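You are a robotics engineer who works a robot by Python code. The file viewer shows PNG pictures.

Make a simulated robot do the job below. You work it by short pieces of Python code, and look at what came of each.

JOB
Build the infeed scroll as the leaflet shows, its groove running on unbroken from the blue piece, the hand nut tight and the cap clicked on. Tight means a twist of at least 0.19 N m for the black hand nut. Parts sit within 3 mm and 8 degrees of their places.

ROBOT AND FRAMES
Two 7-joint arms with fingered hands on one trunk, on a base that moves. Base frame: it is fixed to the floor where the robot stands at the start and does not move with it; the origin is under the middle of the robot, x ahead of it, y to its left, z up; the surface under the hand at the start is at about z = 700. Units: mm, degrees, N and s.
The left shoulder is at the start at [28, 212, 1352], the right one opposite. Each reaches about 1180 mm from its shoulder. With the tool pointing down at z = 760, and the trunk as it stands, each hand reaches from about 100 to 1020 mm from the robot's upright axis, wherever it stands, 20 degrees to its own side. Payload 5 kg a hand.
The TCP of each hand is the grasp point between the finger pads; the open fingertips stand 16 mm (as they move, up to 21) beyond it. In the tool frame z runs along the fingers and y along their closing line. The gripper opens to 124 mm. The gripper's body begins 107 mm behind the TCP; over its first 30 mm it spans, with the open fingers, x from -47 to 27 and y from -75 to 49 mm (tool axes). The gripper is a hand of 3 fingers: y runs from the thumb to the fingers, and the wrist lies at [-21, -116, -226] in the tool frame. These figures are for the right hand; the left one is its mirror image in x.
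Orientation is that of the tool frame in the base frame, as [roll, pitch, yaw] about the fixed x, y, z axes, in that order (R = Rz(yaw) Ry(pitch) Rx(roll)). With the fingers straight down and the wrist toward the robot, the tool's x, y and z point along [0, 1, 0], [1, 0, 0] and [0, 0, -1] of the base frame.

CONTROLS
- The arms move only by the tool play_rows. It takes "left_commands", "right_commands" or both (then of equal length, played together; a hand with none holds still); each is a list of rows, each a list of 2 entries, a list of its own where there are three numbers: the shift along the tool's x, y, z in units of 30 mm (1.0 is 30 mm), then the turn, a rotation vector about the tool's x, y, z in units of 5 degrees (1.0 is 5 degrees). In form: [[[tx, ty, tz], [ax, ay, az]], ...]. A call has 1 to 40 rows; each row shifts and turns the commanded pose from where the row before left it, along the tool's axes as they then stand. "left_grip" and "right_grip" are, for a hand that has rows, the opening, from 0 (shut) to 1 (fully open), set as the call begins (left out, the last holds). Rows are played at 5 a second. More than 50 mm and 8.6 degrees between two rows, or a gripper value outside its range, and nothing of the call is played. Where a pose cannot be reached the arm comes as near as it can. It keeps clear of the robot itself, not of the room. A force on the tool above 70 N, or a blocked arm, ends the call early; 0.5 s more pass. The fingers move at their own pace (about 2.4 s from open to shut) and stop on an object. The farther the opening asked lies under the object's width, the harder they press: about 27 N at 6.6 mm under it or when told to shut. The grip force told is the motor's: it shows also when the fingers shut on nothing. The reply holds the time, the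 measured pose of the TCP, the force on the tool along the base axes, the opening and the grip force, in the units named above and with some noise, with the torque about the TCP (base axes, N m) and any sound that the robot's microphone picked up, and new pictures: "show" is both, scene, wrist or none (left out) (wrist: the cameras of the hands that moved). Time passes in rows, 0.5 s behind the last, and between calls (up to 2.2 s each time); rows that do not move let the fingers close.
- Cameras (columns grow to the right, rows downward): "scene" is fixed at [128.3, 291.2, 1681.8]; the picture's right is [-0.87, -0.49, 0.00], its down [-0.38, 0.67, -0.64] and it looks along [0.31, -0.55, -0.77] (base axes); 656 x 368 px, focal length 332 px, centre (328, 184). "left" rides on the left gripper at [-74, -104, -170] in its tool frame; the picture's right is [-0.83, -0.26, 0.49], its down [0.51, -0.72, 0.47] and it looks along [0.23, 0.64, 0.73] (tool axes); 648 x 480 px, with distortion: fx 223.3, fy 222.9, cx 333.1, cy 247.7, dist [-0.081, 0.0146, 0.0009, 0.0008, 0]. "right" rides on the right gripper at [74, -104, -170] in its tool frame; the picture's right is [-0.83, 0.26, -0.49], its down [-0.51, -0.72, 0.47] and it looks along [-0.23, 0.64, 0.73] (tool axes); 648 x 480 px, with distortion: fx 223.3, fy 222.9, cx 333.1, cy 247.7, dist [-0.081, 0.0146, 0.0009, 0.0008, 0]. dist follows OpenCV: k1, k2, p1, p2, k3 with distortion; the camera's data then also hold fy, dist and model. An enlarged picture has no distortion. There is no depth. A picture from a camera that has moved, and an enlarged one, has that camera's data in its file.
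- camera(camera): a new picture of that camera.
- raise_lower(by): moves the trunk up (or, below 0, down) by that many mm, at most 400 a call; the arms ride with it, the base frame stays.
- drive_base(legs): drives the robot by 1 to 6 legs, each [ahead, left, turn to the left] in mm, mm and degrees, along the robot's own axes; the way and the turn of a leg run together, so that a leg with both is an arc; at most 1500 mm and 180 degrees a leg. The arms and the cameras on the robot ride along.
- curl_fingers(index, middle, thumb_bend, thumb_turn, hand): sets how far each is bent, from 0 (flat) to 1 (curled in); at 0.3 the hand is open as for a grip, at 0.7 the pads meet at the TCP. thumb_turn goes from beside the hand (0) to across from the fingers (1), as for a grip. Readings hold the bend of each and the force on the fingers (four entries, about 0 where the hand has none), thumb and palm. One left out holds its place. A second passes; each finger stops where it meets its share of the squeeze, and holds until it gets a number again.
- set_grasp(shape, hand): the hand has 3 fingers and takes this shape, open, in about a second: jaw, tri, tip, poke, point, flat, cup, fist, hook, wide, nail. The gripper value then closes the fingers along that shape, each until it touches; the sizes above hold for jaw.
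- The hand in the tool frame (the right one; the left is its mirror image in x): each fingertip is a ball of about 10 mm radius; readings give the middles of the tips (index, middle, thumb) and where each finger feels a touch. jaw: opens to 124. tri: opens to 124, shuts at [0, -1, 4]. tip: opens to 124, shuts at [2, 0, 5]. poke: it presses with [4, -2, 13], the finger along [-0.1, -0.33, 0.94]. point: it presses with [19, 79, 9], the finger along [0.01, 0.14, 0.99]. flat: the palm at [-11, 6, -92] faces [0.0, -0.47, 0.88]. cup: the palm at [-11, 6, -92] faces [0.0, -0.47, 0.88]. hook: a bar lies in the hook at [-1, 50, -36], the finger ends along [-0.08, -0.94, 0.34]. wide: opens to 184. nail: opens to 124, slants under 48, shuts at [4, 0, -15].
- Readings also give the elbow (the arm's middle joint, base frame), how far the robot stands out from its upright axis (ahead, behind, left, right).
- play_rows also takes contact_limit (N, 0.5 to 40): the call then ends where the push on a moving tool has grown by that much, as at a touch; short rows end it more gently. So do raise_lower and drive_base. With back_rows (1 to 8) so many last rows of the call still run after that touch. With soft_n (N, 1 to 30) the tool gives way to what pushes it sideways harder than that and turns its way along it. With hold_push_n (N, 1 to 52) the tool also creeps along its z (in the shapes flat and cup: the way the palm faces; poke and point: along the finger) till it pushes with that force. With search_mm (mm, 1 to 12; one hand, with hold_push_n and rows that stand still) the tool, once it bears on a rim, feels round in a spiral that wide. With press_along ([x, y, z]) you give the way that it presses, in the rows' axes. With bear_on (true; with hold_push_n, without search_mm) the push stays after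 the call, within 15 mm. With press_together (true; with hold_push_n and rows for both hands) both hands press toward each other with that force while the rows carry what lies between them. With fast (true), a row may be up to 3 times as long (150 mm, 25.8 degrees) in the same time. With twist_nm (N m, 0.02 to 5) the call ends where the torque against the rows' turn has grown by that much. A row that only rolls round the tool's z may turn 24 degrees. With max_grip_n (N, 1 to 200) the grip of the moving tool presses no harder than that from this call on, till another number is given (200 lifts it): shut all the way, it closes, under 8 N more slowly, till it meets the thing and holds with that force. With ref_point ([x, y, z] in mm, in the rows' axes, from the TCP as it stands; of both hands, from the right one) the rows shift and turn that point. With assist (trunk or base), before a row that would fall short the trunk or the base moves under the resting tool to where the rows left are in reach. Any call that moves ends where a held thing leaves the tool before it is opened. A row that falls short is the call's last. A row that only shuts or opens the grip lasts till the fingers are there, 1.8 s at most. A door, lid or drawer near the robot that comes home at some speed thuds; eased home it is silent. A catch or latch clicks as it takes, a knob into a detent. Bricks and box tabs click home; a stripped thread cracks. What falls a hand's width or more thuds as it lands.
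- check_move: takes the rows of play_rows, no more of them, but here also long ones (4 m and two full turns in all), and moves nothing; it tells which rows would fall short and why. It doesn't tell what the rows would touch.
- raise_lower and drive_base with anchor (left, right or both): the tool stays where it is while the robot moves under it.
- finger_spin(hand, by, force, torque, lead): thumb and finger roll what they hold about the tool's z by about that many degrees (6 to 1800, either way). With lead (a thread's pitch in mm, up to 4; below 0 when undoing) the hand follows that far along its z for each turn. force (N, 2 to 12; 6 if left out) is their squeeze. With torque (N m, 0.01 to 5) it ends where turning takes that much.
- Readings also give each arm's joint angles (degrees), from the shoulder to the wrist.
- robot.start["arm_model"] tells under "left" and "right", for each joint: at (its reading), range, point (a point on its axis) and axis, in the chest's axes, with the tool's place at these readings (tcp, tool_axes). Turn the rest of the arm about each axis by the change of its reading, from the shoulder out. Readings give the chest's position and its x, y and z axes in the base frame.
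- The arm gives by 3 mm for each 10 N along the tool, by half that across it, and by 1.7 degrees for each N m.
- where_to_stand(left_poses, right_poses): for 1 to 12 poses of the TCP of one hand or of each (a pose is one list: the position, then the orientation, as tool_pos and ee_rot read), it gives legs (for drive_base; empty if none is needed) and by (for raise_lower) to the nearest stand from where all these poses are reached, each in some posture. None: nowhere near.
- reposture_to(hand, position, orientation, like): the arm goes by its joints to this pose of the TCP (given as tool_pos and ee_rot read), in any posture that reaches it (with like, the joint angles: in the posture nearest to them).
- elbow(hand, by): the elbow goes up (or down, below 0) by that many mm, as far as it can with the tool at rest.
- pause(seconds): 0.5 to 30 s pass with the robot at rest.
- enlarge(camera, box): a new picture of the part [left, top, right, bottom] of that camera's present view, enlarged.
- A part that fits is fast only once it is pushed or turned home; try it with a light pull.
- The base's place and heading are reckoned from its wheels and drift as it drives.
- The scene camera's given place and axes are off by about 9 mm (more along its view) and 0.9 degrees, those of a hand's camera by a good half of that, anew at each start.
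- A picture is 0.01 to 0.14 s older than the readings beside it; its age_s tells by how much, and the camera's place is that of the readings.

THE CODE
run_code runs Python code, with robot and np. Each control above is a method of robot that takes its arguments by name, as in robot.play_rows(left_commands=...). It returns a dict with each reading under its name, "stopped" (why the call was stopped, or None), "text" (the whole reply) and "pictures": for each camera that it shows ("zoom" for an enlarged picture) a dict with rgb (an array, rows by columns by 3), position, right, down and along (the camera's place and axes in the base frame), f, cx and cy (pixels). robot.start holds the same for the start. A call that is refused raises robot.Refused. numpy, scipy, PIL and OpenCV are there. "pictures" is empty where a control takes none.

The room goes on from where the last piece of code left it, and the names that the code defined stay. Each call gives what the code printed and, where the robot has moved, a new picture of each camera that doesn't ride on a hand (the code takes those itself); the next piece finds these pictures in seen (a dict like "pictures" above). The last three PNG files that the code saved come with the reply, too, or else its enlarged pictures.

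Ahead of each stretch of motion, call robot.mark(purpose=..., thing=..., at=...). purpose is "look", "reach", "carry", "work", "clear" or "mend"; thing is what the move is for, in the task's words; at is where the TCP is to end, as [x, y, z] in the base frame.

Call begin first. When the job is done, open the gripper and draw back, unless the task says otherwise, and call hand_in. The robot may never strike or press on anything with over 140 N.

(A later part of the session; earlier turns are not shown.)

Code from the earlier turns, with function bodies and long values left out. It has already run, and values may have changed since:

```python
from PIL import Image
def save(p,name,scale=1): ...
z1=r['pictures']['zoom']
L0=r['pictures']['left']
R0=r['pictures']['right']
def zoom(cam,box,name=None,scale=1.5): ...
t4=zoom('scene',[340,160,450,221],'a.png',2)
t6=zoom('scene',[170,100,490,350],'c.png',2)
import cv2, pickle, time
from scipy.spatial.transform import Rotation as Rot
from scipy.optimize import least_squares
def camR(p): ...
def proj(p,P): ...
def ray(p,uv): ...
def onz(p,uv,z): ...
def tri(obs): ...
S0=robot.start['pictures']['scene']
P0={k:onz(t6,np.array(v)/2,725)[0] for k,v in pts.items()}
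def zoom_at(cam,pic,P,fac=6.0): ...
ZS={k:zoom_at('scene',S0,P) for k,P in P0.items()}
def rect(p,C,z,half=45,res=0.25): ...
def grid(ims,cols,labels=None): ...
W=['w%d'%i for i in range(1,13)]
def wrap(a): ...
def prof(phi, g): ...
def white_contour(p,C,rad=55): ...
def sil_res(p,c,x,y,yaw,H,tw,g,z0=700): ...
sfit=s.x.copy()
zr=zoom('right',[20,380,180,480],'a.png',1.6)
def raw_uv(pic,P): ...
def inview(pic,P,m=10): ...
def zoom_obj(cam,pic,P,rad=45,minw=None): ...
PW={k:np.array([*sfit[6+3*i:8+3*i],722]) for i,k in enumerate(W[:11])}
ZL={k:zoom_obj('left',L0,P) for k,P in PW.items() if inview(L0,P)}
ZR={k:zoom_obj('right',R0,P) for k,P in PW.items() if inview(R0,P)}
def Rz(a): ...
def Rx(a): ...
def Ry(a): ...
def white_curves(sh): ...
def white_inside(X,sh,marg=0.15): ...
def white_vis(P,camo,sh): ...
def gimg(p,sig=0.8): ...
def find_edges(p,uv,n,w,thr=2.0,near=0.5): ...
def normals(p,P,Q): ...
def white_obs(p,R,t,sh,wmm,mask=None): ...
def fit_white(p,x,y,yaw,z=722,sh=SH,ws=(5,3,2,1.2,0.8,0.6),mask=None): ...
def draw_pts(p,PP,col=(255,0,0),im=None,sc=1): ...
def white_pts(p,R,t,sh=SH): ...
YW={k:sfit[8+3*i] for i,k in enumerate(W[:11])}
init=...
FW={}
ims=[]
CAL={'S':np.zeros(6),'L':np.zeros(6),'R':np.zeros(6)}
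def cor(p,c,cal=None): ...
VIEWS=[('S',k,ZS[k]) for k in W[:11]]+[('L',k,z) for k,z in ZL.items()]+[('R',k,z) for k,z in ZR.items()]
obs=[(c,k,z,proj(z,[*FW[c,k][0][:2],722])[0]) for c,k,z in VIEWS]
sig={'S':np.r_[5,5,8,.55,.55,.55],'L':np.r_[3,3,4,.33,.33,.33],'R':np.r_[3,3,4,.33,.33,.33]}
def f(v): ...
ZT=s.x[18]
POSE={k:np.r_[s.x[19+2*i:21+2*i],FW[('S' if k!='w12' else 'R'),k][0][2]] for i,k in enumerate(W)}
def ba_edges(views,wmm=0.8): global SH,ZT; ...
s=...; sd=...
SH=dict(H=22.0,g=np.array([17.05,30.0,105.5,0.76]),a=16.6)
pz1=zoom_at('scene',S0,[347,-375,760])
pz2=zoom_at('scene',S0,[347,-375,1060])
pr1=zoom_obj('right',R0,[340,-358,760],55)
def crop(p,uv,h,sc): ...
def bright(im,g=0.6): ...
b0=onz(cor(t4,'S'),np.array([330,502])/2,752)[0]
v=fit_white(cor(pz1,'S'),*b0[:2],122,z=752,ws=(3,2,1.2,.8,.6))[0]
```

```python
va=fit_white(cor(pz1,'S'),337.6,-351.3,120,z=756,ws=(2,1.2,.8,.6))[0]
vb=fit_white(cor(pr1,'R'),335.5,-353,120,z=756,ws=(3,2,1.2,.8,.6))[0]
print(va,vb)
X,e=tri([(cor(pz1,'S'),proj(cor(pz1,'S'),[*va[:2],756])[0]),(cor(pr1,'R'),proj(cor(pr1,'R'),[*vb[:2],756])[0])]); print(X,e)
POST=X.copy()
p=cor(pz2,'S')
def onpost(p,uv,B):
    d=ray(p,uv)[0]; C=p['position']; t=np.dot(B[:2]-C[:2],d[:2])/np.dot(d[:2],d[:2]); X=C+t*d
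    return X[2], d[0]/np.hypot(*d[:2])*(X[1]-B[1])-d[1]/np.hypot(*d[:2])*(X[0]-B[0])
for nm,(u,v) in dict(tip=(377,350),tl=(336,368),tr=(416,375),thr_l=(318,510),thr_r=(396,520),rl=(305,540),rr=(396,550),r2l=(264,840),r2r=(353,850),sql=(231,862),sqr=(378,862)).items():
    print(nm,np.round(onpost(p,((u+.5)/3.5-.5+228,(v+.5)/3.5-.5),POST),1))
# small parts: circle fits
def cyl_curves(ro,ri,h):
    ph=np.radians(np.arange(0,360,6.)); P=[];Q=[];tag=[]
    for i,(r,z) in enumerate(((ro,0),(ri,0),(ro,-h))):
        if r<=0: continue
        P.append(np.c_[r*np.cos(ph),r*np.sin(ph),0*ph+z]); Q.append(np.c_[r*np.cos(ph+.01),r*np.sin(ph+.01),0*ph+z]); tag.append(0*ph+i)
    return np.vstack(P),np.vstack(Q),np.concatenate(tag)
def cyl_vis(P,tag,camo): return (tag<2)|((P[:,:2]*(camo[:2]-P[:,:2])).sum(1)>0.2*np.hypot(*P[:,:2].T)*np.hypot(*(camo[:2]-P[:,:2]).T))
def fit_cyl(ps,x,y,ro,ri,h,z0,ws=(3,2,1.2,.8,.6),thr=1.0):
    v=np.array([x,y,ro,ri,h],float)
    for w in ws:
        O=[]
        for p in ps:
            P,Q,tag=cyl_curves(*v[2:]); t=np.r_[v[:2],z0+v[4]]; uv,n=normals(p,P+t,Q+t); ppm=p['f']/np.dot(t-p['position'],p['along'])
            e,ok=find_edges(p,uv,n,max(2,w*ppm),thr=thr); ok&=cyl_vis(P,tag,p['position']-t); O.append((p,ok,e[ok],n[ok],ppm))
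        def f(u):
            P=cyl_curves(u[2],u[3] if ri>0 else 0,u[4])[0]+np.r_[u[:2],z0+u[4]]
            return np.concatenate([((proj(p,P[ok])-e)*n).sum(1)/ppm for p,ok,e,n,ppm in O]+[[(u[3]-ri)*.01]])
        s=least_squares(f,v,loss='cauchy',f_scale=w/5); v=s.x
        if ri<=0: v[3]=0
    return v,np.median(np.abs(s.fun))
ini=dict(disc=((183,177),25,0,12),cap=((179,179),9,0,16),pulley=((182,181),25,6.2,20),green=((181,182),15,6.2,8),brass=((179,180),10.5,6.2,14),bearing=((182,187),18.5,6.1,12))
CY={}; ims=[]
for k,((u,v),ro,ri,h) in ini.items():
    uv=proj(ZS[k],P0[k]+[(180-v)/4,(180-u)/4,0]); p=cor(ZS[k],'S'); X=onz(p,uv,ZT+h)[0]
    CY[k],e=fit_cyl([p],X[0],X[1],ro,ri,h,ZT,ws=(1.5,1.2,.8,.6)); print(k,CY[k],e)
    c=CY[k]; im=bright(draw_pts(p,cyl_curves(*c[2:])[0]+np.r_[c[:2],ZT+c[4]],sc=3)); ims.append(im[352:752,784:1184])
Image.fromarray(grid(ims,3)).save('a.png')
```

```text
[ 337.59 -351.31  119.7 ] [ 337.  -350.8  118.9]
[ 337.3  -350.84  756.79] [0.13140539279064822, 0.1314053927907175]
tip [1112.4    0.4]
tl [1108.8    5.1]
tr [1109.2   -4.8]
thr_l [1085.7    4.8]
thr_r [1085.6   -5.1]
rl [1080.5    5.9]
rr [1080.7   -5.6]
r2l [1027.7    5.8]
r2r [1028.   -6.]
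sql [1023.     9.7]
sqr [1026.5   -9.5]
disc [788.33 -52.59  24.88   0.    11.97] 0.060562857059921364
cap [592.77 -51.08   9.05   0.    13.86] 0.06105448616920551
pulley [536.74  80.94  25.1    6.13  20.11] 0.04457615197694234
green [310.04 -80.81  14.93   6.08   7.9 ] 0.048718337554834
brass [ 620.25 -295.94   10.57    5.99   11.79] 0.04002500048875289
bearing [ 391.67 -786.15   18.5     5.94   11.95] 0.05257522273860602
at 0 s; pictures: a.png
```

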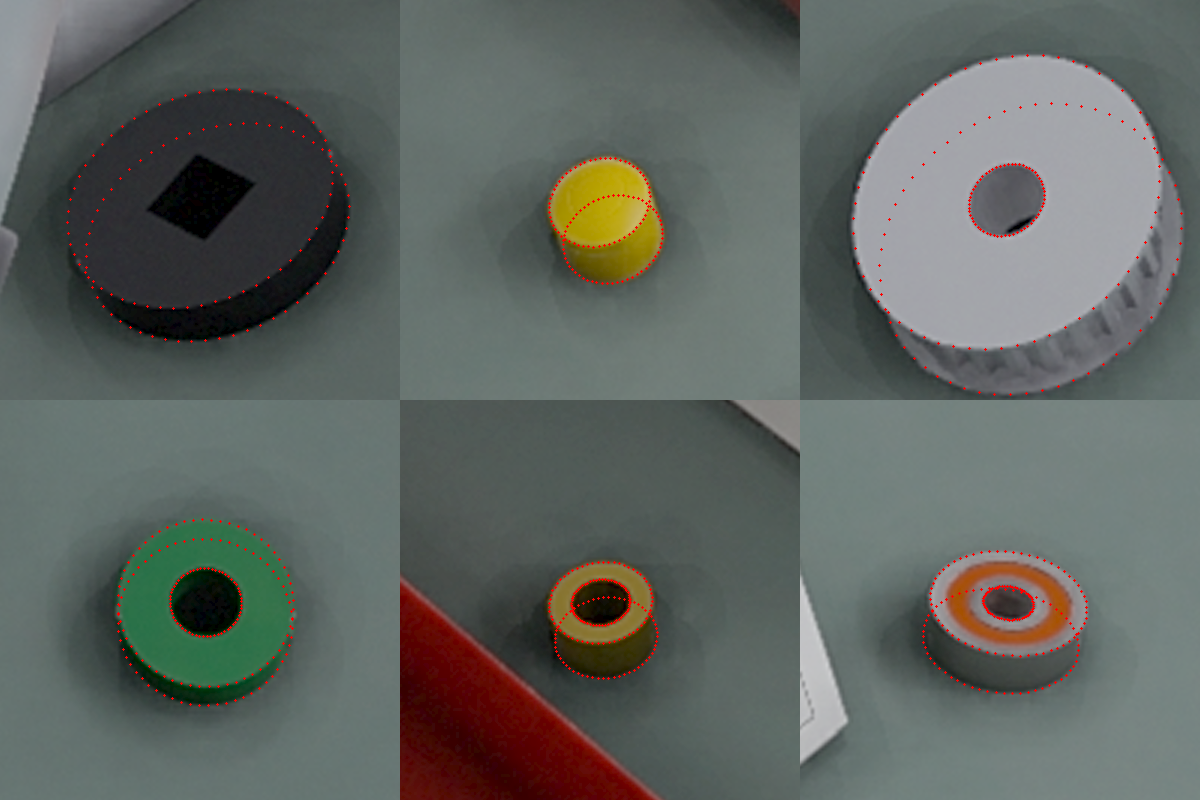

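```python
T6=cor(t6,'S'); Lc=cor(L0,'L'); Rc=cor(R0,'R')
print('leaf TL',tri([(T6,np.array([527,62])/2),(Rc,np.array([444,531])/2)]))
print('leaf TR',tri([(cor(z1,'S'),np.array([397,11])),(Rc,np.array([772,806])/2)]))
print('leaf BL',onz(T6,np.array([628,277])/2,ZT),onz(Rc,np.array([328,697])/2,ZT))
print('leaf BR',onz(T6,np.array([829,110])/2,ZT),onz(Rc,np.array([595,911])/2,ZT))
print('leaf back',onz(T6,np.array([522,202])/2,ZT),onz(Lc,np.array([1156,543])/2,ZT))
print('table BL',onz(Lc,np.array([744,598])/2,ZT),onz(Rc,np.array([259,361])/2,ZT), onz(Lc,np.array([1290,468])/2,ZT))
print('table left edge',onz(Lc,np.array([785,955])/2,ZT), onz(T6,np.array([470,718])/2,ZT))
print('table front',onz(T6,np.array([[620,725],[1085,210]])/2,ZT),'right',onz(T6,np.array([[1040,130],[800,5]])/2,ZT))
for a,b,c in [((465,224),(1056,555),(398,534)),((566,316),(1164,768),(258,640)),((479,382),(982,782),(171,553)),((375,285),(920,582),(328,463))]:
    print('tray',tri([(T6,np.array(a)/2),(Lc,np.array(b)/2),(Rc,np.array(c)/2)]))
print('nut',tri([(T6,np.array([695,404])/2),(cor(zr,'R'),np.array([70,275])/1.6)]))
AM=robot.start['arm_model']
def fk_chest(h,q,full=False):
    m=AM[h]; R=np.eye(3); t=np.zeros(3); pts=[]; axs=[]
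    for i in range(7):
        p=np.array(m['point'][i]); a=np.array(m['axis'][i]); a=a/np.linalg.norm(a)
        pts.append(R@p+t); axs.append(R@a)
        th=np.radians(q[i]-m['at'][i]); K=np.array([[0,-a[2],a[1]],[a[2],0,-a[0]],[-a[1],a[0],0]])
        Ri=np.eye(3)+np.sin(th)*K+(1-np.cos(th))*K@K
        t=t+R@(p-Ri@p); R=R@Ri
    return R@np.array(m['tcp'])+t, R@np.array(m['tool_axes']).T, np.array(pts), np.array(axs)
CH=(np.array(robot.start['chest position']),np.array(robot.start['chest axes']).T)
def fk(h,q,ch=None):
    c,C=ch or CH; p,R,pts,axs=fk_chest(h,q); return C@p+c,C@R,pts@C.T+c,axs@C.T
for h in('left','right'):
    p,R,pts,axs=fk(h,robot.start[h+'_joint angles']); print(h,p,R,pts,sep='\n'); print(np.linalg.norm(pts[3]-pts[1]),np.linalg.norm(pts[5]-pts[3]),(pts[5:]-p)@R)
```

```text
leaf TL (array([ 657.98, -370.  ,  968.07]), [0.9948544527470298, 0.9948544527469475])
leaf TR (array([ 559.48, -775.98,  963.87]), [2.150003370472222, 2.1500033704719965])
leaf BL [[ 516.29 -336.56  702.33]] [[ 517.92 -332.11  702.33]]
leaf BR [[ 411.83 -739.74  702.33]] [[ 411.24 -741.43  702.33]]
leaf back [[ 703.16 -377.73  702.33]] [[ 701.34 -382.37  702.33]]
table BL [[865.4   45.28 702.33]] [[867.9   44.85 702.33]] [[ 710.64 -522.53  702.33]]
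table left edge [[494.62 148.3  702.33]] [[389.91 178.59 702.33]]
table front [[ 265.3   116.64  702.33]
 [  41.76 -723.09  702.33]] right [[ 133.67 -844.47  702.33]
 [ 546.45 -944.9   702.33]]
tray (array([ 725.35, -288.18,  735.71]), [0.8228940669975282, 1.873555863834377, 2.4693798787609])
tray (array([ 539.82, -235.48,  728.07]), [2.2067990003985916, 0.9328677912332982, 1.338178186857836])
tray (array([ 576.02, -104.4 ,  738.27]), [1.98380422079788, 1.843756120888604, 1.5983497099313273])
tray (array([ 763.59, -156.81,  739.22]), [1.0784363879430656, 2.266468895037867, 1.339163034099436])
nut (array([ 355.2 , -207.58,  718.34]), [0.37120862093313717, 0.37120862093309415])
left
[ 700.2    -9.33 1118.39]
[[ 0.  1.  0.]
 [ 1. -0. -0.]
 [-0.  0. -1.]]
[[  28.56  127.3  1352.06]
 [  28.56  211.1  1352.06]
 [ 139.01  259.75 1274.4 ]
 [ 418.09  348.23 1107.81]
 [ 493.87  242.87 1174.24]
 [ 584.39   12.19 1343.93]
 [ 617.51   12.14 1299.97]]
479.7871656058937 443.0947059294507 [[  21.3  -115.78 -225.6 ]
 [  21.3   -82.67 -181.62]]
right
[ 586.06 -505.33 1204.86]
[[-0.  1. -0.]
 [ 1.  0.  0.]
 [ 0. -0. -1.]]
[[  28.56 -128.6  1352.06]
 [  28.56 -212.3  1352.06]
 [  39.53 -350.27 1314.09]
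 [  98.77 -673.09 1238.39]
 [ 229.44 -647.61 1297.92]
 [ 470.39 -526.98 1430.47]
 [ 503.49 -526.92 1386.49]]
479.76810943559923 443.10701867601006 [[ -21.41 -115.78 -225.59]
 [ -21.4   -82.67 -181.62]]
at 0 s; pictures: none, as the robot has not moved
```

```python
R_DOWN=np.array([[0,1,0],[1,0,0],[0,0,-1.]]).T
def Rtool(h,psi,a=0.):
    # psi: azimuth of tool y; a: lean about tool y so that the index side turns up
    R=Rz(psi)@R_DOWN
    return R@Ry(a if h=='right' else -a)
print(Rtool('right',0,30),Rtool('left',0,30))
RNG=np.array(AM['left']['range'])
def jac(p,pts,axs): return np.vstack([np.cross(axs,p-pts).T,axs.T*300])
def ik(h,P,R,q0,ch=None,it=60,center=0.0):
    q=np.array(q0,float)
    for _ in range(it):
        p,Rr,pts,axs=fk(h,q,ch); e=np.r_[P-p,300*Rot.from_matrix(R@Rr.T).as_rotvec()]
        J=jac(p,pts,axs); n=np.linalg.norm(e)
        if n<0.3 and center==0: break
        if n>100: e=e*100/n
        Jp=J.T@np.linalg.inv(J@J.T+np.eye(6)*100); dq=np.degrees(Jp@e)
        if center:
            mid=RNG.mean(1); hw=(RNG[:,1]-RNG[:,0])/2; g=-((q-mid)/hw)**5
            dq+=center*(np.eye(7)-np.linalg.pinv(J)@J)@g
        q=np.clip(q+dq,RNG[:,0],RNG[:,1])
    p,Rr,pts,axs=fk(h,q,ch)
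    return q,np.linalg.norm(np.r_[P-p,300*Rot.from_matrix(R@Rr.T).as_rotvec()])
def hand_sph(h):
    S=np.array([(-8,35,-85,30),(-10,5,-115,37),(-12,-35,-135,40),(0,-55,-85,28),(-21,-83,-182,52),(-21,-116,-226,65),(74,-104,-170,28)],float)
    if h=='left': S[:,0]*=-1
    return S
LEAF=np.array([[517,-334,702],[411,-740,702],[658,-370,967.]])
def clear_env(X,r,post=True):
    d={}
    if post:
        dz=np.maximum(X[:,2]-1113,0); d['post']=(np.sqrt((X[:,0]-POST[0])**2+(X[:,1]-POST[1])**2+dz**2)-10-r).min()
    d['wall']=(826-(X[:,0]*.966-X[:,1]*.259)-r).min()
    a=LEAF[1]-LEAF[0]; b=LEAF[2]-LEAF[0]; Y=X-LEAF[0]
    C=np.clip(Y@a/(a@a),0,1)[:,None]*a+np.clip(Y@b/(b@b),0,1)[:,None]*b
    d['leaf']=(np.linalg.norm(Y-C,axis=1)-r).min()
    d['table']=(X[:,2]-702-r).min()
    return d
def arm_clear(h,q,ch=None):
    p,R,pts,axs=fk(h,q,ch); S=hand_sph(h)
    t=np.linspace(0,1,9)[:,None]
    X=np.vstack([S[4:,:3]@R.T+p,pts[3]+(pts[5]-pts[3])*t,pts[1]+(pts[3]-pts[1])*t]); r=np.r_[S[4:,3],np.full(18,78.)]
    d=clear_env(X,r); d['body']=(np.hypot(X[:14,0]+20,X[:14,1])-170-r[:14]).min()
    return d
Q0={h:np.array(robot.start[h+'_joint angles']) for h in('left','right')}
def test(h,P,psi,a,nm=''):
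    q=Q0[h].copy(); p0,R0_,_,_=fk(h,q)
    for s in np.linspace(0,1,9)[1:]:
        q,e=ik(h,p0+(np.array(P)-p0)*s,Rtool(h,psi*s,a*s),q,it=25,center=4)
    q,e=ik(h,np.array(P,float),Rtool(h,psi,a),q)
    d=arm_clear(h,q)
    print(nm,h,psi,'err %.0f'%e,q.round(0),'elb',fk(h,q)[2][3].round(0),{k:int(v) for k,v in d.items() if v<80})
for h,psis in (('left',(-7,-97,83)),('right',(-7,83))):
    for psi in psis:
        for z in (1135,770): test(h,[337,-351,z],psi,30,'post%d'%z)
for k,h,psi in [('w1','left',87),('w2','left',20),('w3','left',12),('w4','left',15),('w4','left',-165),('w5','left',-52),('w6','left',-108),('w7','left',18),('w8','left',-17),('w8','right',-17),('w9','right',-41),('w9','right',139),('w10','right',-15),('w11','right',114),('w12','right',104)]:
    test(h,[*POSE[k][:2],720],psi,30,k)
```

```text
[[ 0.    1.    0.  ]
 [ 0.87  0.    0.5 ]
 [ 0.5   0.   -0.87]] [[ 0.    1.    0.  ]
 [ 0.87  0.   -0.5 ]
 [-0.5   0.   -0.87]]
post1135 left -7 err 0 [ 93.  -3. -89. 128.  36. -95. 129.] elb [ 497.  149. 1270.] {'body': -31}
post770 left -7 err 0 [ 33.   7. -82. 106. -13. -69.  93.] elb [196. 231. 903.] {'post': 68, 'body': -31}
post1135 left -97 err 0 [ 84.  -0. -75. 100.  99. -69.   7.] elb [ 483.  175. 1201.] {'body': -31}
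post770 left -97 err 0 [ 57.  -1. -83.  78.  84. -62. -22.] elb [ 360.  171. 1007.] {'post': 67, 'body': -31}
post1135 left 83 err 181 [ 170.  -23. -113.  100.  140.  -66.  172.] elb [ 211.   -6. 1739.] {'body': -50}
post770 left 83 err 43 [  15.  -23.  -70.   72.  -52. -115.  150.] elb [ 51.  -7. 925.] {'post': 47, 'body': -176}
post1135 right -7 err 56 [-24.  43.  57. 144.  82. -78.  38.] elb [-158. -561. 1080.] {'body': -30}
post770 right -7 err 0 [-29.  26.  21. 123.  61. -47.   4.] elb [-232. -437. 1017.] {'post': 68, 'body': -30}
post1135 right 83 err 0 [  1.  89.   8. 123. 134. -83. -44.] elb [  63. -691. 1344.] {'body': -30}
post770 right 83 err 0 [ 12.  60. -25. 101. 101. -81. -60.] elb [  57. -618. 1098.] {'post': 68, 'leaf': 64, 'body': -30}
w1 left 87 err 0 [ 31.  -5. -39.  77. -39. -95. 133.] elb [201. 148. 909.] {'body': -33}
w2 left 20 err 0 [ 24.  34. -59. 113. -12. -60. 102.] elb [123. 451. 947.] {'body': -31}
w3 left 12 err 0 [ 28.  22. -67. 108. -14. -63.  99.] elb [159. 360. 915.] {'body': -31}
w4 left 15 err 0 [ 19.  30. -67. 118. -22. -65. 103.] elb [ 86. 419. 923.] {'body': -31}
w4 left -165 err 0 [  69.    3. -100.   72.   98.  -96.  -83.] elb [ 421.  204. 1076.] {'body': -31}
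w5 left -52 err 0 [ 40.  54. -75. 113.  74. -30.  -2.] elb [ 173.  579. 1081.] {'body': -31}
w6 left -108 err 0 [ 59.  -0. -78.  61.  93. -75. -49.] elb [ 376.  176. 1023.] {'body': -31}
w7 left 18 err 0 [ 10.  18. -74. 115. -39. -74. 107.] elb [  7. 326. 887.] {'body': -133}
w8 left -17 err 0 [ 23.  15. -84. 111. -17. -59.  85.] elb [113. 303. 889.] {'body': -86}
w8 right -17 err 0 [-42.  13.  17. 126.  53. -34.   1.] elb [-333. -329. 1059.] {'body': -30}
w9 right -41 err 0 [-37.   4.  35. 120.  55. -37.   8.] elb [-318. -266. 1025.] {'body': -30}
w9 right 139 err 0 [ 23.  67. -53. 104.  84. -95. -98.] elb [  86. -643. 1149.] {'post': 16, 'body': -30}
w10 right -15 err 0 [-24.  19.  48.  97.  83. -64. -30.] elb [-221. -394.  984.] {'body': -30}
w11 right 114 err 0 [  34.   65.  -50.   66.   96. -100. -113.] elb [ 131. -635. 1149.] {'leaf': -43, 'body': -30}
w12 right 104 err 0 [ 33.  60. -45.  78. 100. -95. -89.] elb [ 140. -612. 1112.] {'leaf': -41, 'body': -30}
at 0 s; pictures: none, as the robot has not moved
```

```python
robot.mark(purpose='reach',thing='white scroll piece 1',at=[274,-190,716])
r=robot.set_grasp(shape='tip',hand='left'); print(r['text'])
Lp=robot.camera(camera='left')['pictures']['left']; save(Lp,'a.png',2)
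Rp=robot.enlarge(camera='right',box=[0,0,160,120])['pictures']['zoom']; save(Rp,'b.png',1.5)
```

```text
time_s: 0.9
left_tool_pos: [699.7, -9.8, 1119.0]
left_ee_rot: [180.0, 0.1, 90.0]
left_force: [0.0, -0.3, -0.4]
left_torque: [-0.02, 0.01, -0.02]
left_opening: 119.1
left_grip_force: 0.1
left_shape: tip
left_bend: [0.32, 0.9, 0.3, 0.97]
left_finger forces: [0.0, 0.1, 0.0, 0.1, 0.0, 0.1]
left_fingertips: [[-0.8, 66.9, 4.2], [13.5, -4.7, -52.1], [-0.7, -71.8, 2.0]]
left_joint angles: [68.3, 19.8, -47.6, 109.5, 27.5, -105.6, 52.9]
left_elbow: [415.9, 347.4, 1105.4]
right_tool_pos: [585.4, -504.7, 1205.9]
right_ee_rot: [180.0, 0.0, 90.0]
right_force: [-0.5, -0.8, 0.6]
right_torque: [0.04, 0.0, 0.0]
right_opening: 123.4
right_grip_force: 0.1
right_shape: jaw
right_bend: [0.3, 0.3, 0.3, 0.97]
right_finger forces: [0.0, 0.0, 0.0, 0.0, 0.1, 0.1]
right_fingertips: [[9.8, 70.5, 3.6], [-16.7, 71.5, 4.5], [0.3, -71.7, 2.0]]
right_joint angles: [29.6, 74.1, 5.2, 116.2, 69.3, -82.5, 23.9]
right_elbow: [97.5, -671.1, 1236.7]
trunk travel left (down, up): [-535.0, 29.0]
robot x, y, heading: [-2.6, 1.4, -0.1]
stands out: [780.0, 260.0, 437.0, 761.0]
chest position: [9.0, -0.6, 1356.7]
chest axes: [[0.9728, 0.0, -0.2317], [0.0, 1.0, 0.0], [0.2317, 0.0, 0.9728]]
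at 1 s; pictures: scene, a.png, b.png
```

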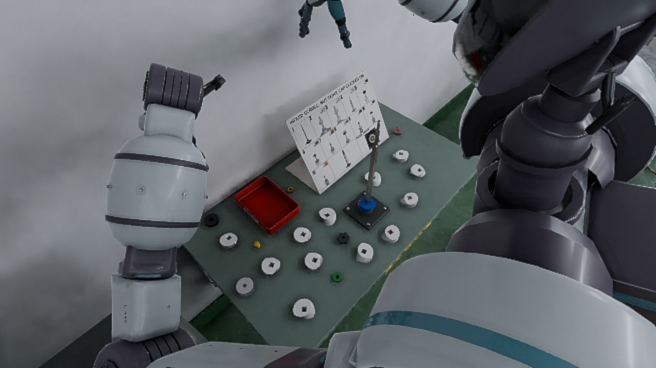

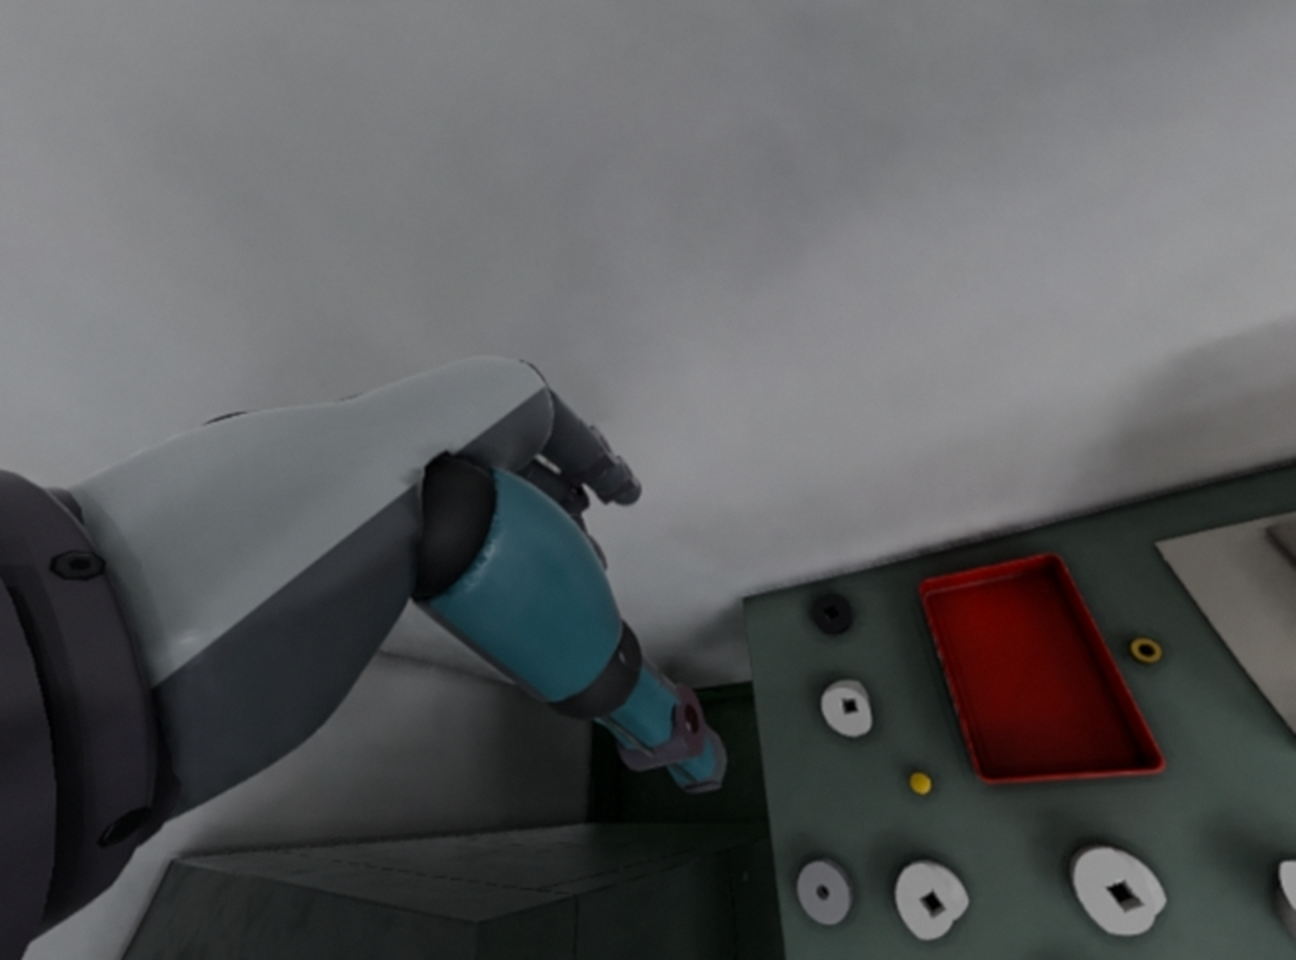

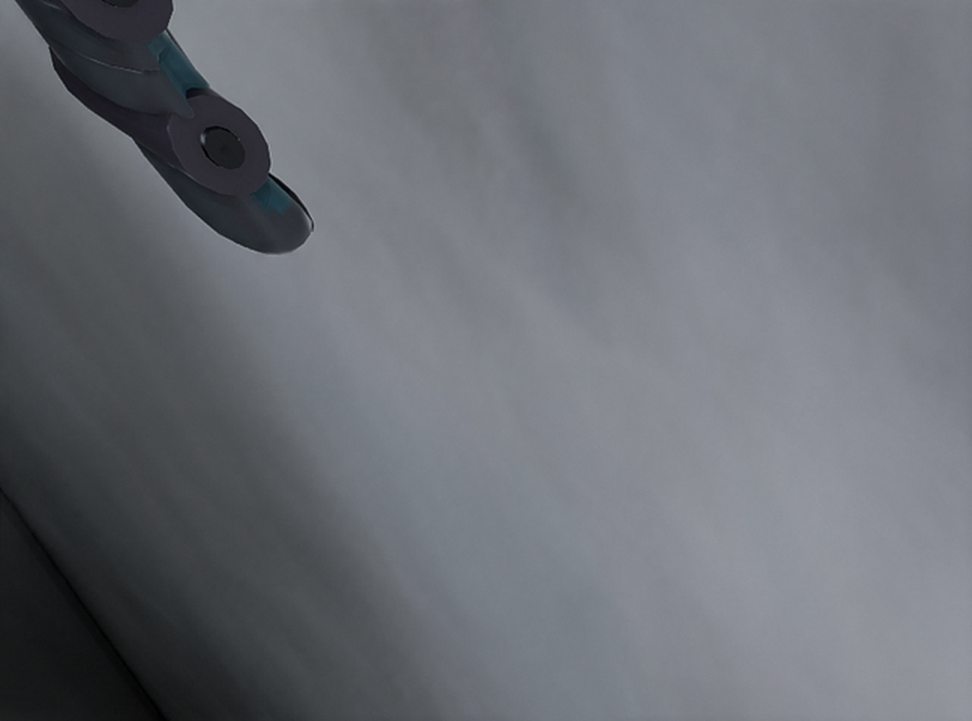

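```python
A=32
tasks=[('left',[337,-351,1135],-7,A),('left',[337,-351,770],-7,A),('left',[337,-351,1135],-97,A),('left',[337,-351,790],-97,A),
('right',[337,-351,1135],-7,A),('right',[337,-351,860],-7,A),('right',[337,-351,1135],83,A),('right',[337,-351,830],83,A)]
for k,h,psi in [('w1','left',87),('w2','left',20),('w3','left',12),('w4','left',15),('w5','left',-52),('w6','left',-108),('w7','left',18),('w8','left',-17),('w9','right',-41),('w10','right',-15),('w11','right',-66),('w12','right',-62)]:
    tasks.append((h,[*POSE[k][:2],718],psi,A))
tasks+= [('left',[788,-53,712],0,15),('left',[620,-296,712],-40,15),('right',[392,-786,712],-10,15),('left',[337,-351,1135],-40,0)]
res=[]
for bx in range(-200,1,20):
  for by in range(-160,81,20):
    for hd in (0,-7,-14,-21,-28):
        ds=[]
        for h,P,psi,a in tasks:
            w=np.array(P)+Rtool(h,psi,a)@np.array([21 if h=='left' else -21,-116,-226])
            sh=Rz(hd)@np.array([31,212 if h=='left' else -212,1352])+[bx,by,0]
            ds.append(np.linalg.norm(w-sh))
        res.append((min(min(ds)-355,920-max(ds)),bx,by,hd,min(ds),max(ds)))
res.sort(reverse=True)
for r in res[:10]: print(np.round(r))
print([np.round(r) for r in res if r[3]==0][:4])
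def rpy(R): return Rot.from_matrix(R).as_euler('xyz',degrees=True)
def pose6(h,P,psi,a): return [*map(float,P),*map(float,rpy(Rtool(h,psi,a)))]
print(robot.where_to_stand(left_poses=[pose6(*t) for t in tasks if t[0]=='left'][:12],right_poses=[pose6(*t) for t in tasks if t[0]=='right']))
```

```text
[  71. -140.  -60.  -21.  428.  849.]
[  71. -120.  -40.  -21.  432.  849.]
[  66. -100.  -20.  -21.  430.  854.]
[  64. -100.  -40.  -21.  419.  840.]
[  63. -160.  -80.  -21.  427.  857.]
[ 61. -80.   0. -21. 426. 859.]
[  61. -120.  -60.  -21.  416.  836.]
[  60. -140.  -40.  -21.  444.  860.]
[ 60. -80.  20. -14. 417. 860.]
[ 59. -80. -20. -21. 414. 844.]
[array([ 30.,   0.,  80.,   0., 385., 878.]), array([ 29., -20.,  80.,   0., 394., 891.]), array([ 26., -40.,  60.,   0., 388., 894.]), array([ 22., -20.,  60.,   0., 377., 880.])]
{'stopped': None, 'text': 'legs: [[0.0, 75.0, 0.0]]\nby: -200.0', 'legs': [[0.0, 75.0, 0.0]], 'by': -200.0, 'pictures': {}}
at 1 s; pictures: scene
```

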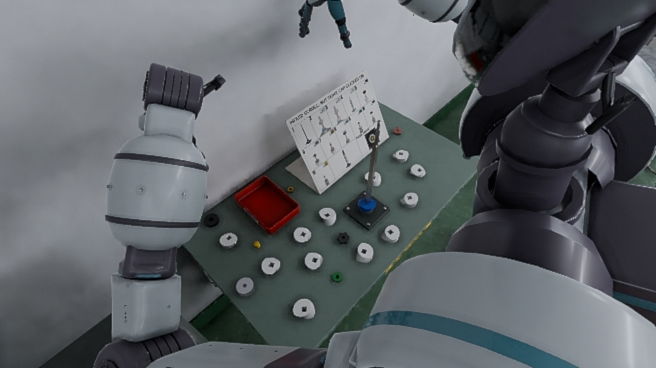

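```python
CH0=(CH[0].copy(),CH[1].copy())
def chest_for(bx,by,hd): return (Rz(hd)@(CH0[0]-[-2.6,1.4,0])+[bx,by,0],Rz(hd)@CH0[1])
BASE=np.array([-110,-30.]); HD=-21
CH=chest_for(*BASE,HD)
def arm_clear(h,q,ch=None):
    p,R,pts,axs=fk(h,q,ch); S=hand_sph(h)
    t=np.linspace(0,1,9)[:,None]
    X=np.vstack([S[4:,:3]@R.T+p,pts[3]+(pts[5]-pts[3])*t,pts[1]+(pts[3]-pts[1])*t]); r=np.r_[S[4:,3],np.linspace(78,66,9),np.full(9,70.)]
    d=clear_env(X,r); d['body']=(np.hypot(X[:12,0]-BASE[0]+20,X[:12,1]-BASE[1])-170-r[:12]).min()
    return d
def test(h,P,psi,a,nm=''):
    q=Q0[h].copy(); p0,R0_,_,_=fk(h,q)
    for s in np.linspace(0,1,9)[1:]:
        q,e=ik(h,p0+(np.array(P)-p0)*s,Rtool(h,HD+(psi-HD)*s,a*s),q,it=25,center=4)
    q,e=ik(h,np.array(P,float),Rtool(h,psi,a),q)
    d=arm_clear(h,q)
    print(np.round(P),h,psi,'err %.0f'%e,q.round(0),'elb',fk(h,q)[2][3].round(0),{k:int(v) for k,v in d.items() if v<80})
for t in tasks: test(*t)
```

```text
[ 337 -351 1135] left -7 err 0 [ 86.  27. -79. 133.  33. -93. 122.] elb [ 457.  175. 1227.] {}
[ 337 -351  770] left -7 err 0 [ 34.  23. -65. 110.  -8. -65.  99.] elb [210. 242. 933.] {'post': 69}
[ 337 -351 1135] left -97 err 0 [ 79.  25. -63. 101. 102. -73.   3.] elb [ 443.  168. 1183.] {}
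[ 337 -351  790] left -97 err 0 [ 57.  20. -68.  81.  91. -63. -24.] elb [ 349.  164. 1029.] {'post': 69}
[ 337 -351 1135] right -7 err 0 [ 46.  61. -29. 133.  71. -64.  53.] elb [-155. -682. 1163.] {}
[ 337 -351  860] right -7 err 0 [ 19.  49. -28. 119.  55. -48.  33.] elb [-223. -588. 1028.] {'post': 69}
[ 337 -351 1135] right 83 err 0 [ 82.  43. -64.  97. 124. -99. -35.] elb [  59. -651. 1229.] {}
[ 337 -351  830] right 83 err 0 [ 60.  36. -64.  81. 104. -92. -56.] elb [  37. -590. 1087.] {'post': 69}
[683. -22. 718.] left 87 err 0 [ 32.   8. -20.  77. -33. -92. 135.] elb [189. 140. 914.] {}
[504. -11. 718.] left 20 err 0 [ 14.  47. -39. 111.  -9. -53. 114.] elb [ 140.  454. 1007.] {}
[ 476. -151.  718.] left 12 err 0 [ 23.  36. -49. 108. -10. -57. 107.] elb [170. 366. 959.] {}
[395. -89. 718.] left 15 err 0 [ 12.  42. -48. 118. -18. -60. 115.] elb [115. 429. 977.] {}
[345.  56. 718.] left -52 err 0 [ 30.  70. -66. 108. 109. -18. -26.] elb [ 217.  539. 1171.] {}
[ 443. -255.  718.] left -108 err 0 [ 58.  19. -64.  59.  99. -77. -53.] elb [ 355.  148. 1036.] {}
[ 274. -190.  718.] left 18 err 0 [  9.  27. -56. 118. -33. -73. 116.] elb [ 49. 342. 914.] {'body': -1}
[ 227. -297.  718.] left -17 err 0 [ 23.  29. -68. 114. -14. -56.  95.] elb [149. 310. 925.] {'body': 45}
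[ 221. -462.  718.] right -41 err 0 [-13.  34.  -3. 115.  27. -36.  49.] elb [-389. -440.  982.] {}
[ 234. -604.  718.] right -15 err 0 [  2.  45.  -1.  91.  85. -46. -13.] elb [-309. -544. 1012.] {}
[ 327. -653.  718.] right -66 err 0 [  6.  34.  -4.  98.  14. -42.  73.] elb [-269. -485.  954.] {}
[ 373. -486.  718.] right -62 err 0 [  8.  29. -18. 106.  -2. -50.  85.] elb [-245. -446.  928.] {'post': 29}
[788 -53 712] left 0 err 0 [ 53.  36. -55.  66.  31. -41.  61.] elb [ 344.  294. 1054.] {}
[ 620 -296  712] left -40 err 0 [ 57.  25. -66.  71.  48. -38.  28.] elb [ 356.  202. 1040.] {}
[ 392 -786  712] right -10 err 0 [ 40.  42. -20.  54.  79. -51. -31.] elb [ -86. -599. 1041.] {}
[ 337 -351 1135] left -40 err 0 [106.  22. -92. 124.  55. -84.  86.] elb [ 473.  129. 1375.] {}
at 1 s; pictures: none, as the robot has not moved
```

```python
LOG=[]
def st(r,show=True):
    global ST,CH
    ST=r; LOG.append({k:v for k,v in r.items() if k not in('pictures',)})
    CH=(np.array(r['chest position']),np.array(r['chest axes']).T)
    return r
robot.mark(purpose='reach',thing='white scroll piece 1',at=[227,-297,716])
r=st(robot.drive_base(legs=[[-103,-50,-21]])); print(r['text'])
S1=r['pictures']['scene']; print({k:v for k,v in S1.items() if k!='rgb'})
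L1=robot.camera(camera='left')['pictures']['left']; save(L1,'a.png',1.5)
R1=robot.camera(camera='right')['pictures']['right']; save(R1,'b.png',1.5)
```

```text
time_s: 3.0
left_tool_pos: [537.9, -291.3, 1118.1]
left_ee_rot: [-179.9, 0.0, 68.9]
left_force: [-0.3, 0.6, -0.2]
left_torque: [0.0, -0.01, -0.01]
left_opening: 119.1
left_grip_force: 0.1
left_shape: tip
left_bend: [0.32, 0.93, 0.3, 0.97]
left_finger forces: [0.0, 0.1, 0.0, 0.0, 0.0, 0.0]
left_fingertips: [[-0.8, 66.9, 4.2], [12.9, -3.4, -56.5], [-0.7, -71.8, 2.0]]
left_joint angles: [68.3, 19.8, -47.6, 109.5, 27.4, -105.6, 52.9]
left_elbow: [401.6, 143.4, 1104.9]
right_tool_pos: [252.1, -713.6, 1204.7]
right_ee_rot: [180.0, 0.0, 68.9]
right_force: [-0.4, -0.8, 0.3]
right_torque: [-0.01, 0.03, -0.03]
right_opening: 123.8
right_grip_force: 0.0
right_shape: jaw
right_bend: [0.3, 0.3, 0.3, 0.97]
right_finger forces: [0.1, 0.0, 0.1, 0.0, 0.0, 0.0]
right_fingertips: [[9.8, 70.5, 3.6], [-16.7, 71.5, 4.5], [0.3, -71.7, 2.0]]
right_joint angles: [29.5, 74.0, 5.2, 116.2, 69.3, -82.4, 23.9]
right_elbow: [-262.6, -693.1, 1237.7]
trunk travel left (down, up): [-535.0, 29.0]
robot x, y, heading: [-111.6, -32.2, -21.2]
stands out: [779.0, 260.0, 436.0, 761.0]
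chest position: [-104.4, -34.7, 1356.3]
chest axes: [[0.9078, -0.3498, -0.2315], [0.3596, 0.9331, 0.0002], [0.216, -0.0834, 0.9728]]
{'position': array([ 128.3,  291.2, 1681.8]), 'right': array([-0.87, -0.49,  0.  ]), 'down': array([-0.38,  0.67, -0.64]), 'along': array([ 0.31, -0.55, -0.77]), 'f': 331.9, 'cx': 328.0, 'cy': 184.0, 'age_s': 0.032}
at 3 s; pictures: scene, a.png, b.png
```

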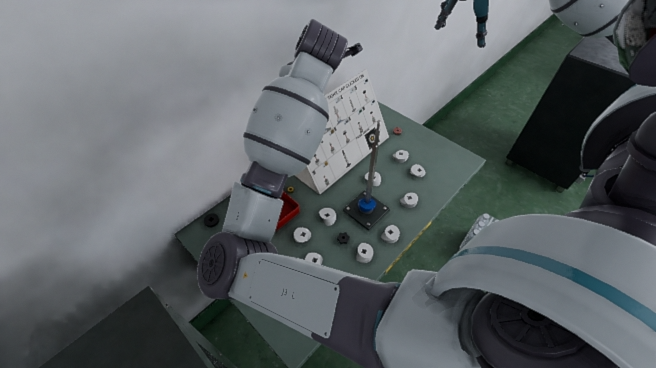

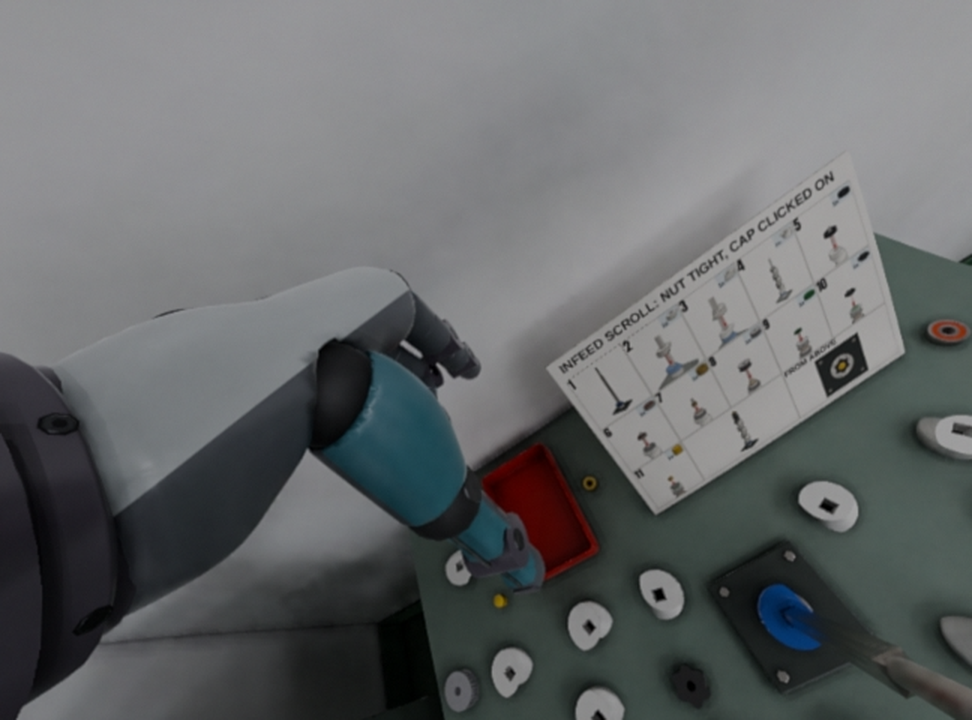

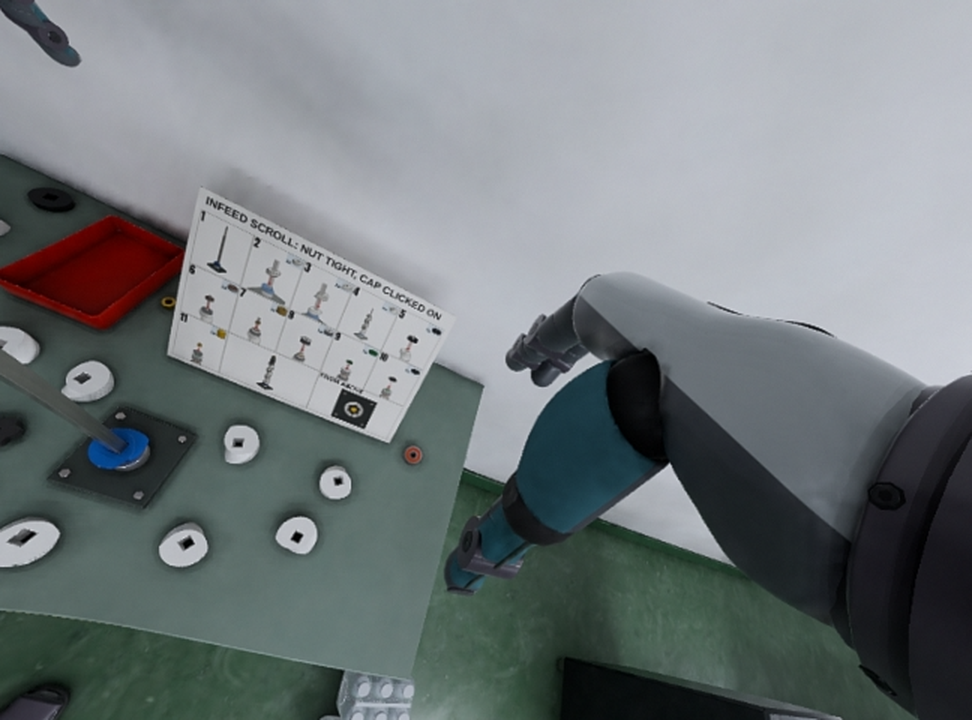

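```python
def leaf_rect(p,u0,u1,v0,v1,res):
    a=LEAF[1]-LEAF[0]; b=LEAF[2]-LEAF[0]
    U,V=np.meshgrid(np.linspace(u0,u1,int((u1-u0)*420/res)),np.linspace(v1,v0,int((v1-v0)*303/res)))
    uv=proj(p,LEAF[0]+U.reshape(-1,1)*a+V.reshape(-1,1)*b).astype(np.float32)
    return cv2.remap(np.asarray(p['rgb']),uv[:,0].reshape(U.shape),uv[:,1].reshape(U.shape),cv2.INTER_CUBIC)
def leaf_zoom(cam,pic,u0,u1,v0,v1):
    a=LEAF[1]-LEAF[0]; b=LEAF[2]-LEAF[0]
    uv=proj(pic,[LEAF[0]+u*a+v*b for u in(u0,u1) for v in(v0,v1)])
    return robot.enlarge(camera=cam,box=[*map(float,uv.min(0)-3),*map(float,uv.max(0)+3)])['pictures']['zoom']
rows=[]
for v0,v1 in ((.58,.92),(.3,.64),(0,.36)):
    row=[]
    for u0,u1 in ((0,.34),(.33,.67),(.66,1.0)):
        row.append(leaf_rect(cor(leaf_zoom('left',L1,u0,u1,v0,v1),'L'),u0,u1,v0,v1,0.25))
    rows.append(np.hstack(row))
w=min(r.shape[1] for r in rows)
Image.fromarray(bright(np.vstack([r[:,:w] for r in rows]),0.8)).save('a.png')
```

```text
at 3 s; pictures: a.png
```

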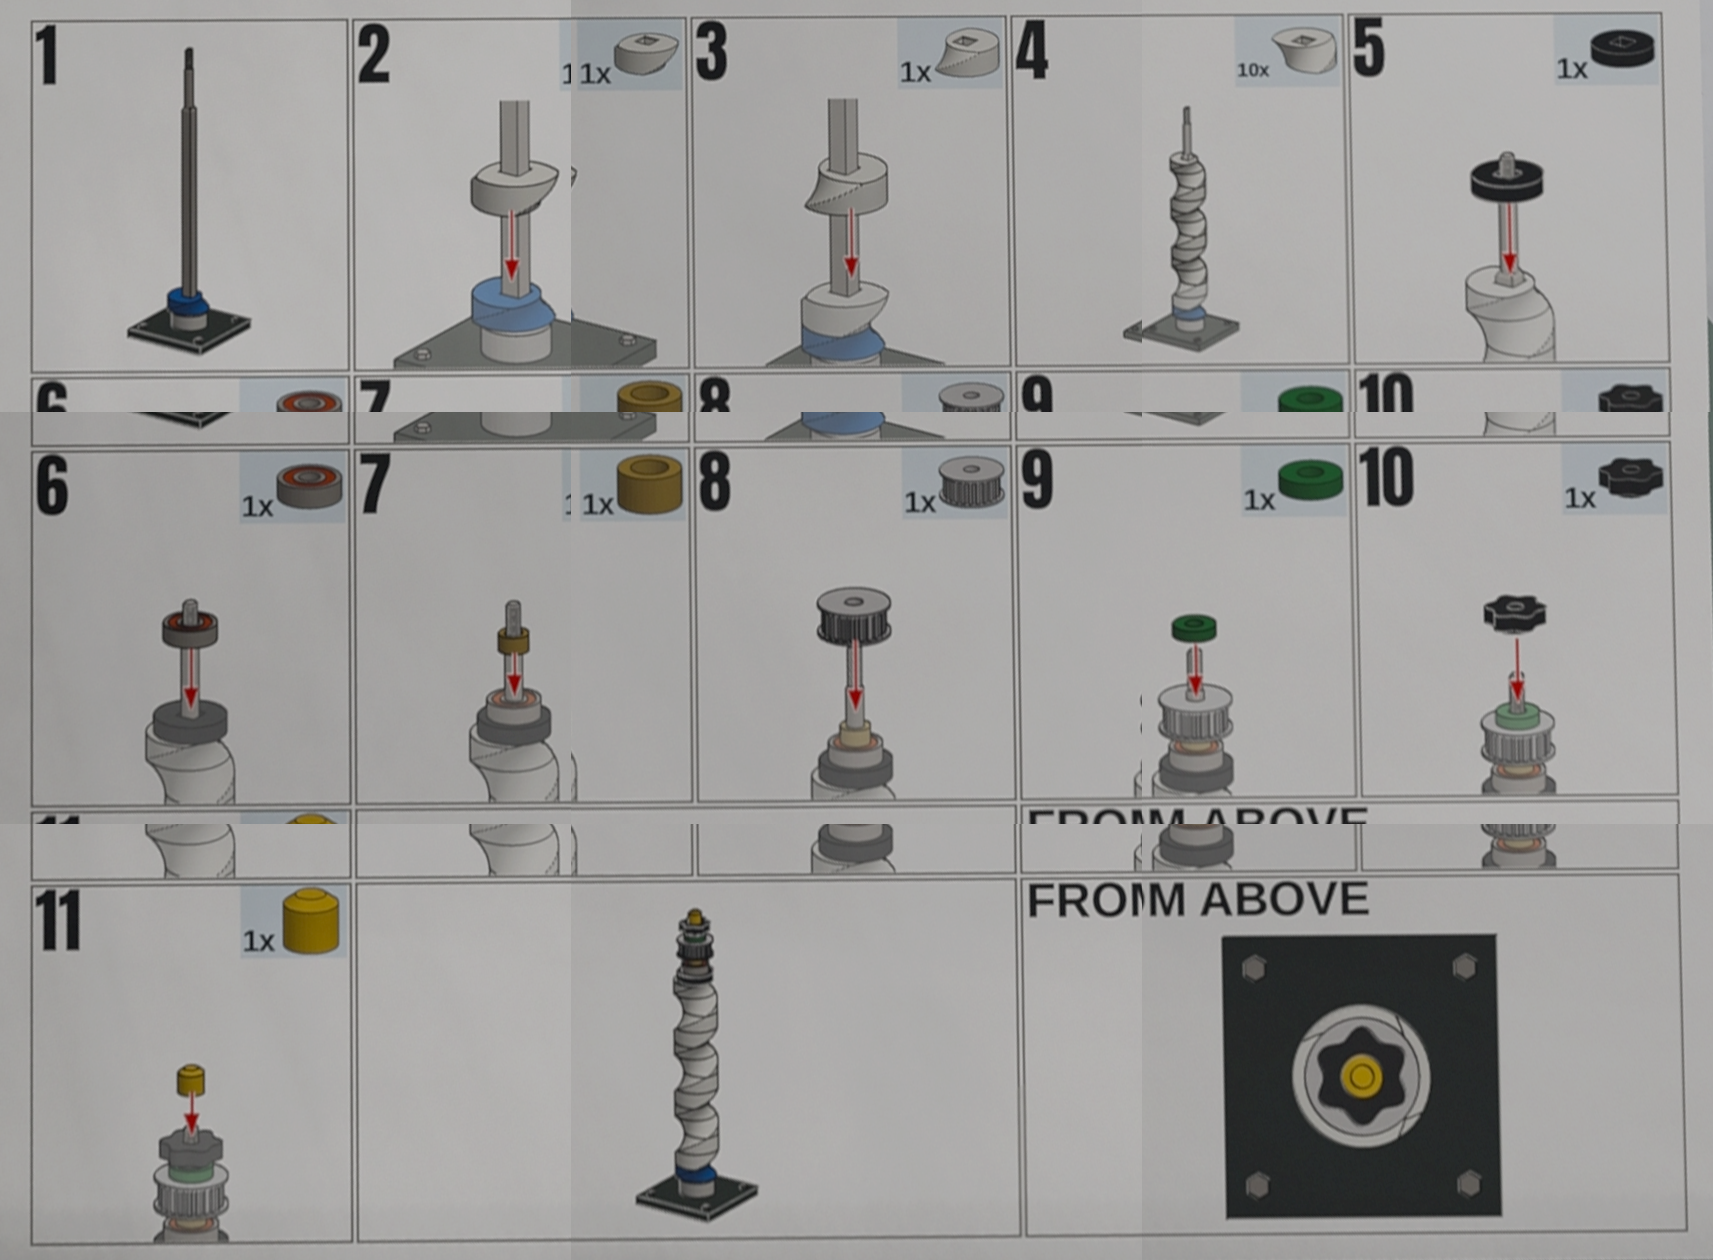

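```python
POSE['blue']=np.r_[POST[:2],119.5]; ZB=POST[2]
EPO=np.zeros(3)  # correction of pre-drive hand views
SHOT={}  # per-shot small pose errors
def corv(v,cal=None,epo=None,shot=None):
    q=cor(v['p'],v['c'],cal)
    if v['ep']==0 and v['c']!='S':
        e=EPO if epo is None else epo; R=Rz(e[2]); q['position']=R@q['position']+[e[0],e[1],0]
        for k in('right','down','along'): q[k]=R@q[k]
    s=SHOT.get(v['shot']) if shot is None else shot
    if s is not None: q=cor(q,None,s)
    return q
def mkview(c,k,p,ep,shot): gimg(p); return dict(c=c,k=k,p=p,ep=ep,shot=shot)
VW=[mkview(c,k,z,0,c+'0') for c,k,z in VIEWS]+[mkview('S','blue',pz1,0,'S0'),mkview('R','blue',pr1,0,'R0')]
def ztop(k): return ZB if k=='blue' else ZT+22
def post_mask(p):
    a,b=proj(p,[[*POSE['blue'][:2],ZB],[*POSE['blue'][:2],ZB+120]]); d=(b-a)/np.linalg.norm(b-a)
    ppm=p['f']/np.dot(np.r_[POSE['blue'][:2],ZB]-p['position'],p['along'])
    return lambda uv: ~((np.abs((uv-a)@[-d[1],d[0]])<13*ppm)&((uv-a)@d>0))
def add_views(cam,pic,ks,shot,rad=44):
    c=cam[0].upper(); out=[]; pc=cor(pic,c)
    for k in ks:
        P=np.r_[POSE[k][:2],ztop(k)-8]
        if inview(pc,P): out.append(mkview(c,k,zoom_obj(cam,pc,P,rad),1,shot))
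    return out
def show_views(vs,name='a.png',cols=4,sc=0.55):
    ims=[]
    for v in vs:
        p=corv(v); k=v['k']; im=draw_pts(p,white_pts(p,Rz(POSE[k][2]),np.r_[POSE[k][:2],ztop(k)]))
        im=cv2.resize(bright(im,.8),(int(648*sc),int(480*sc)),interpolation=cv2.INTER_AREA); ims.append(im)
    Image.fromarray(grid(ims,cols,[v['c']+v['k'] for v in vs])).save(name)
new=add_views('left',L1,['w2','w3','w4','w6','w11','w12','blue'],'L1')+add_views('right',R1,['w3','w6','w8','w9','w10','w11','w12','blue'],'R1')
show_views(new)
```

```text
at 3 s; pictures: a.png
```

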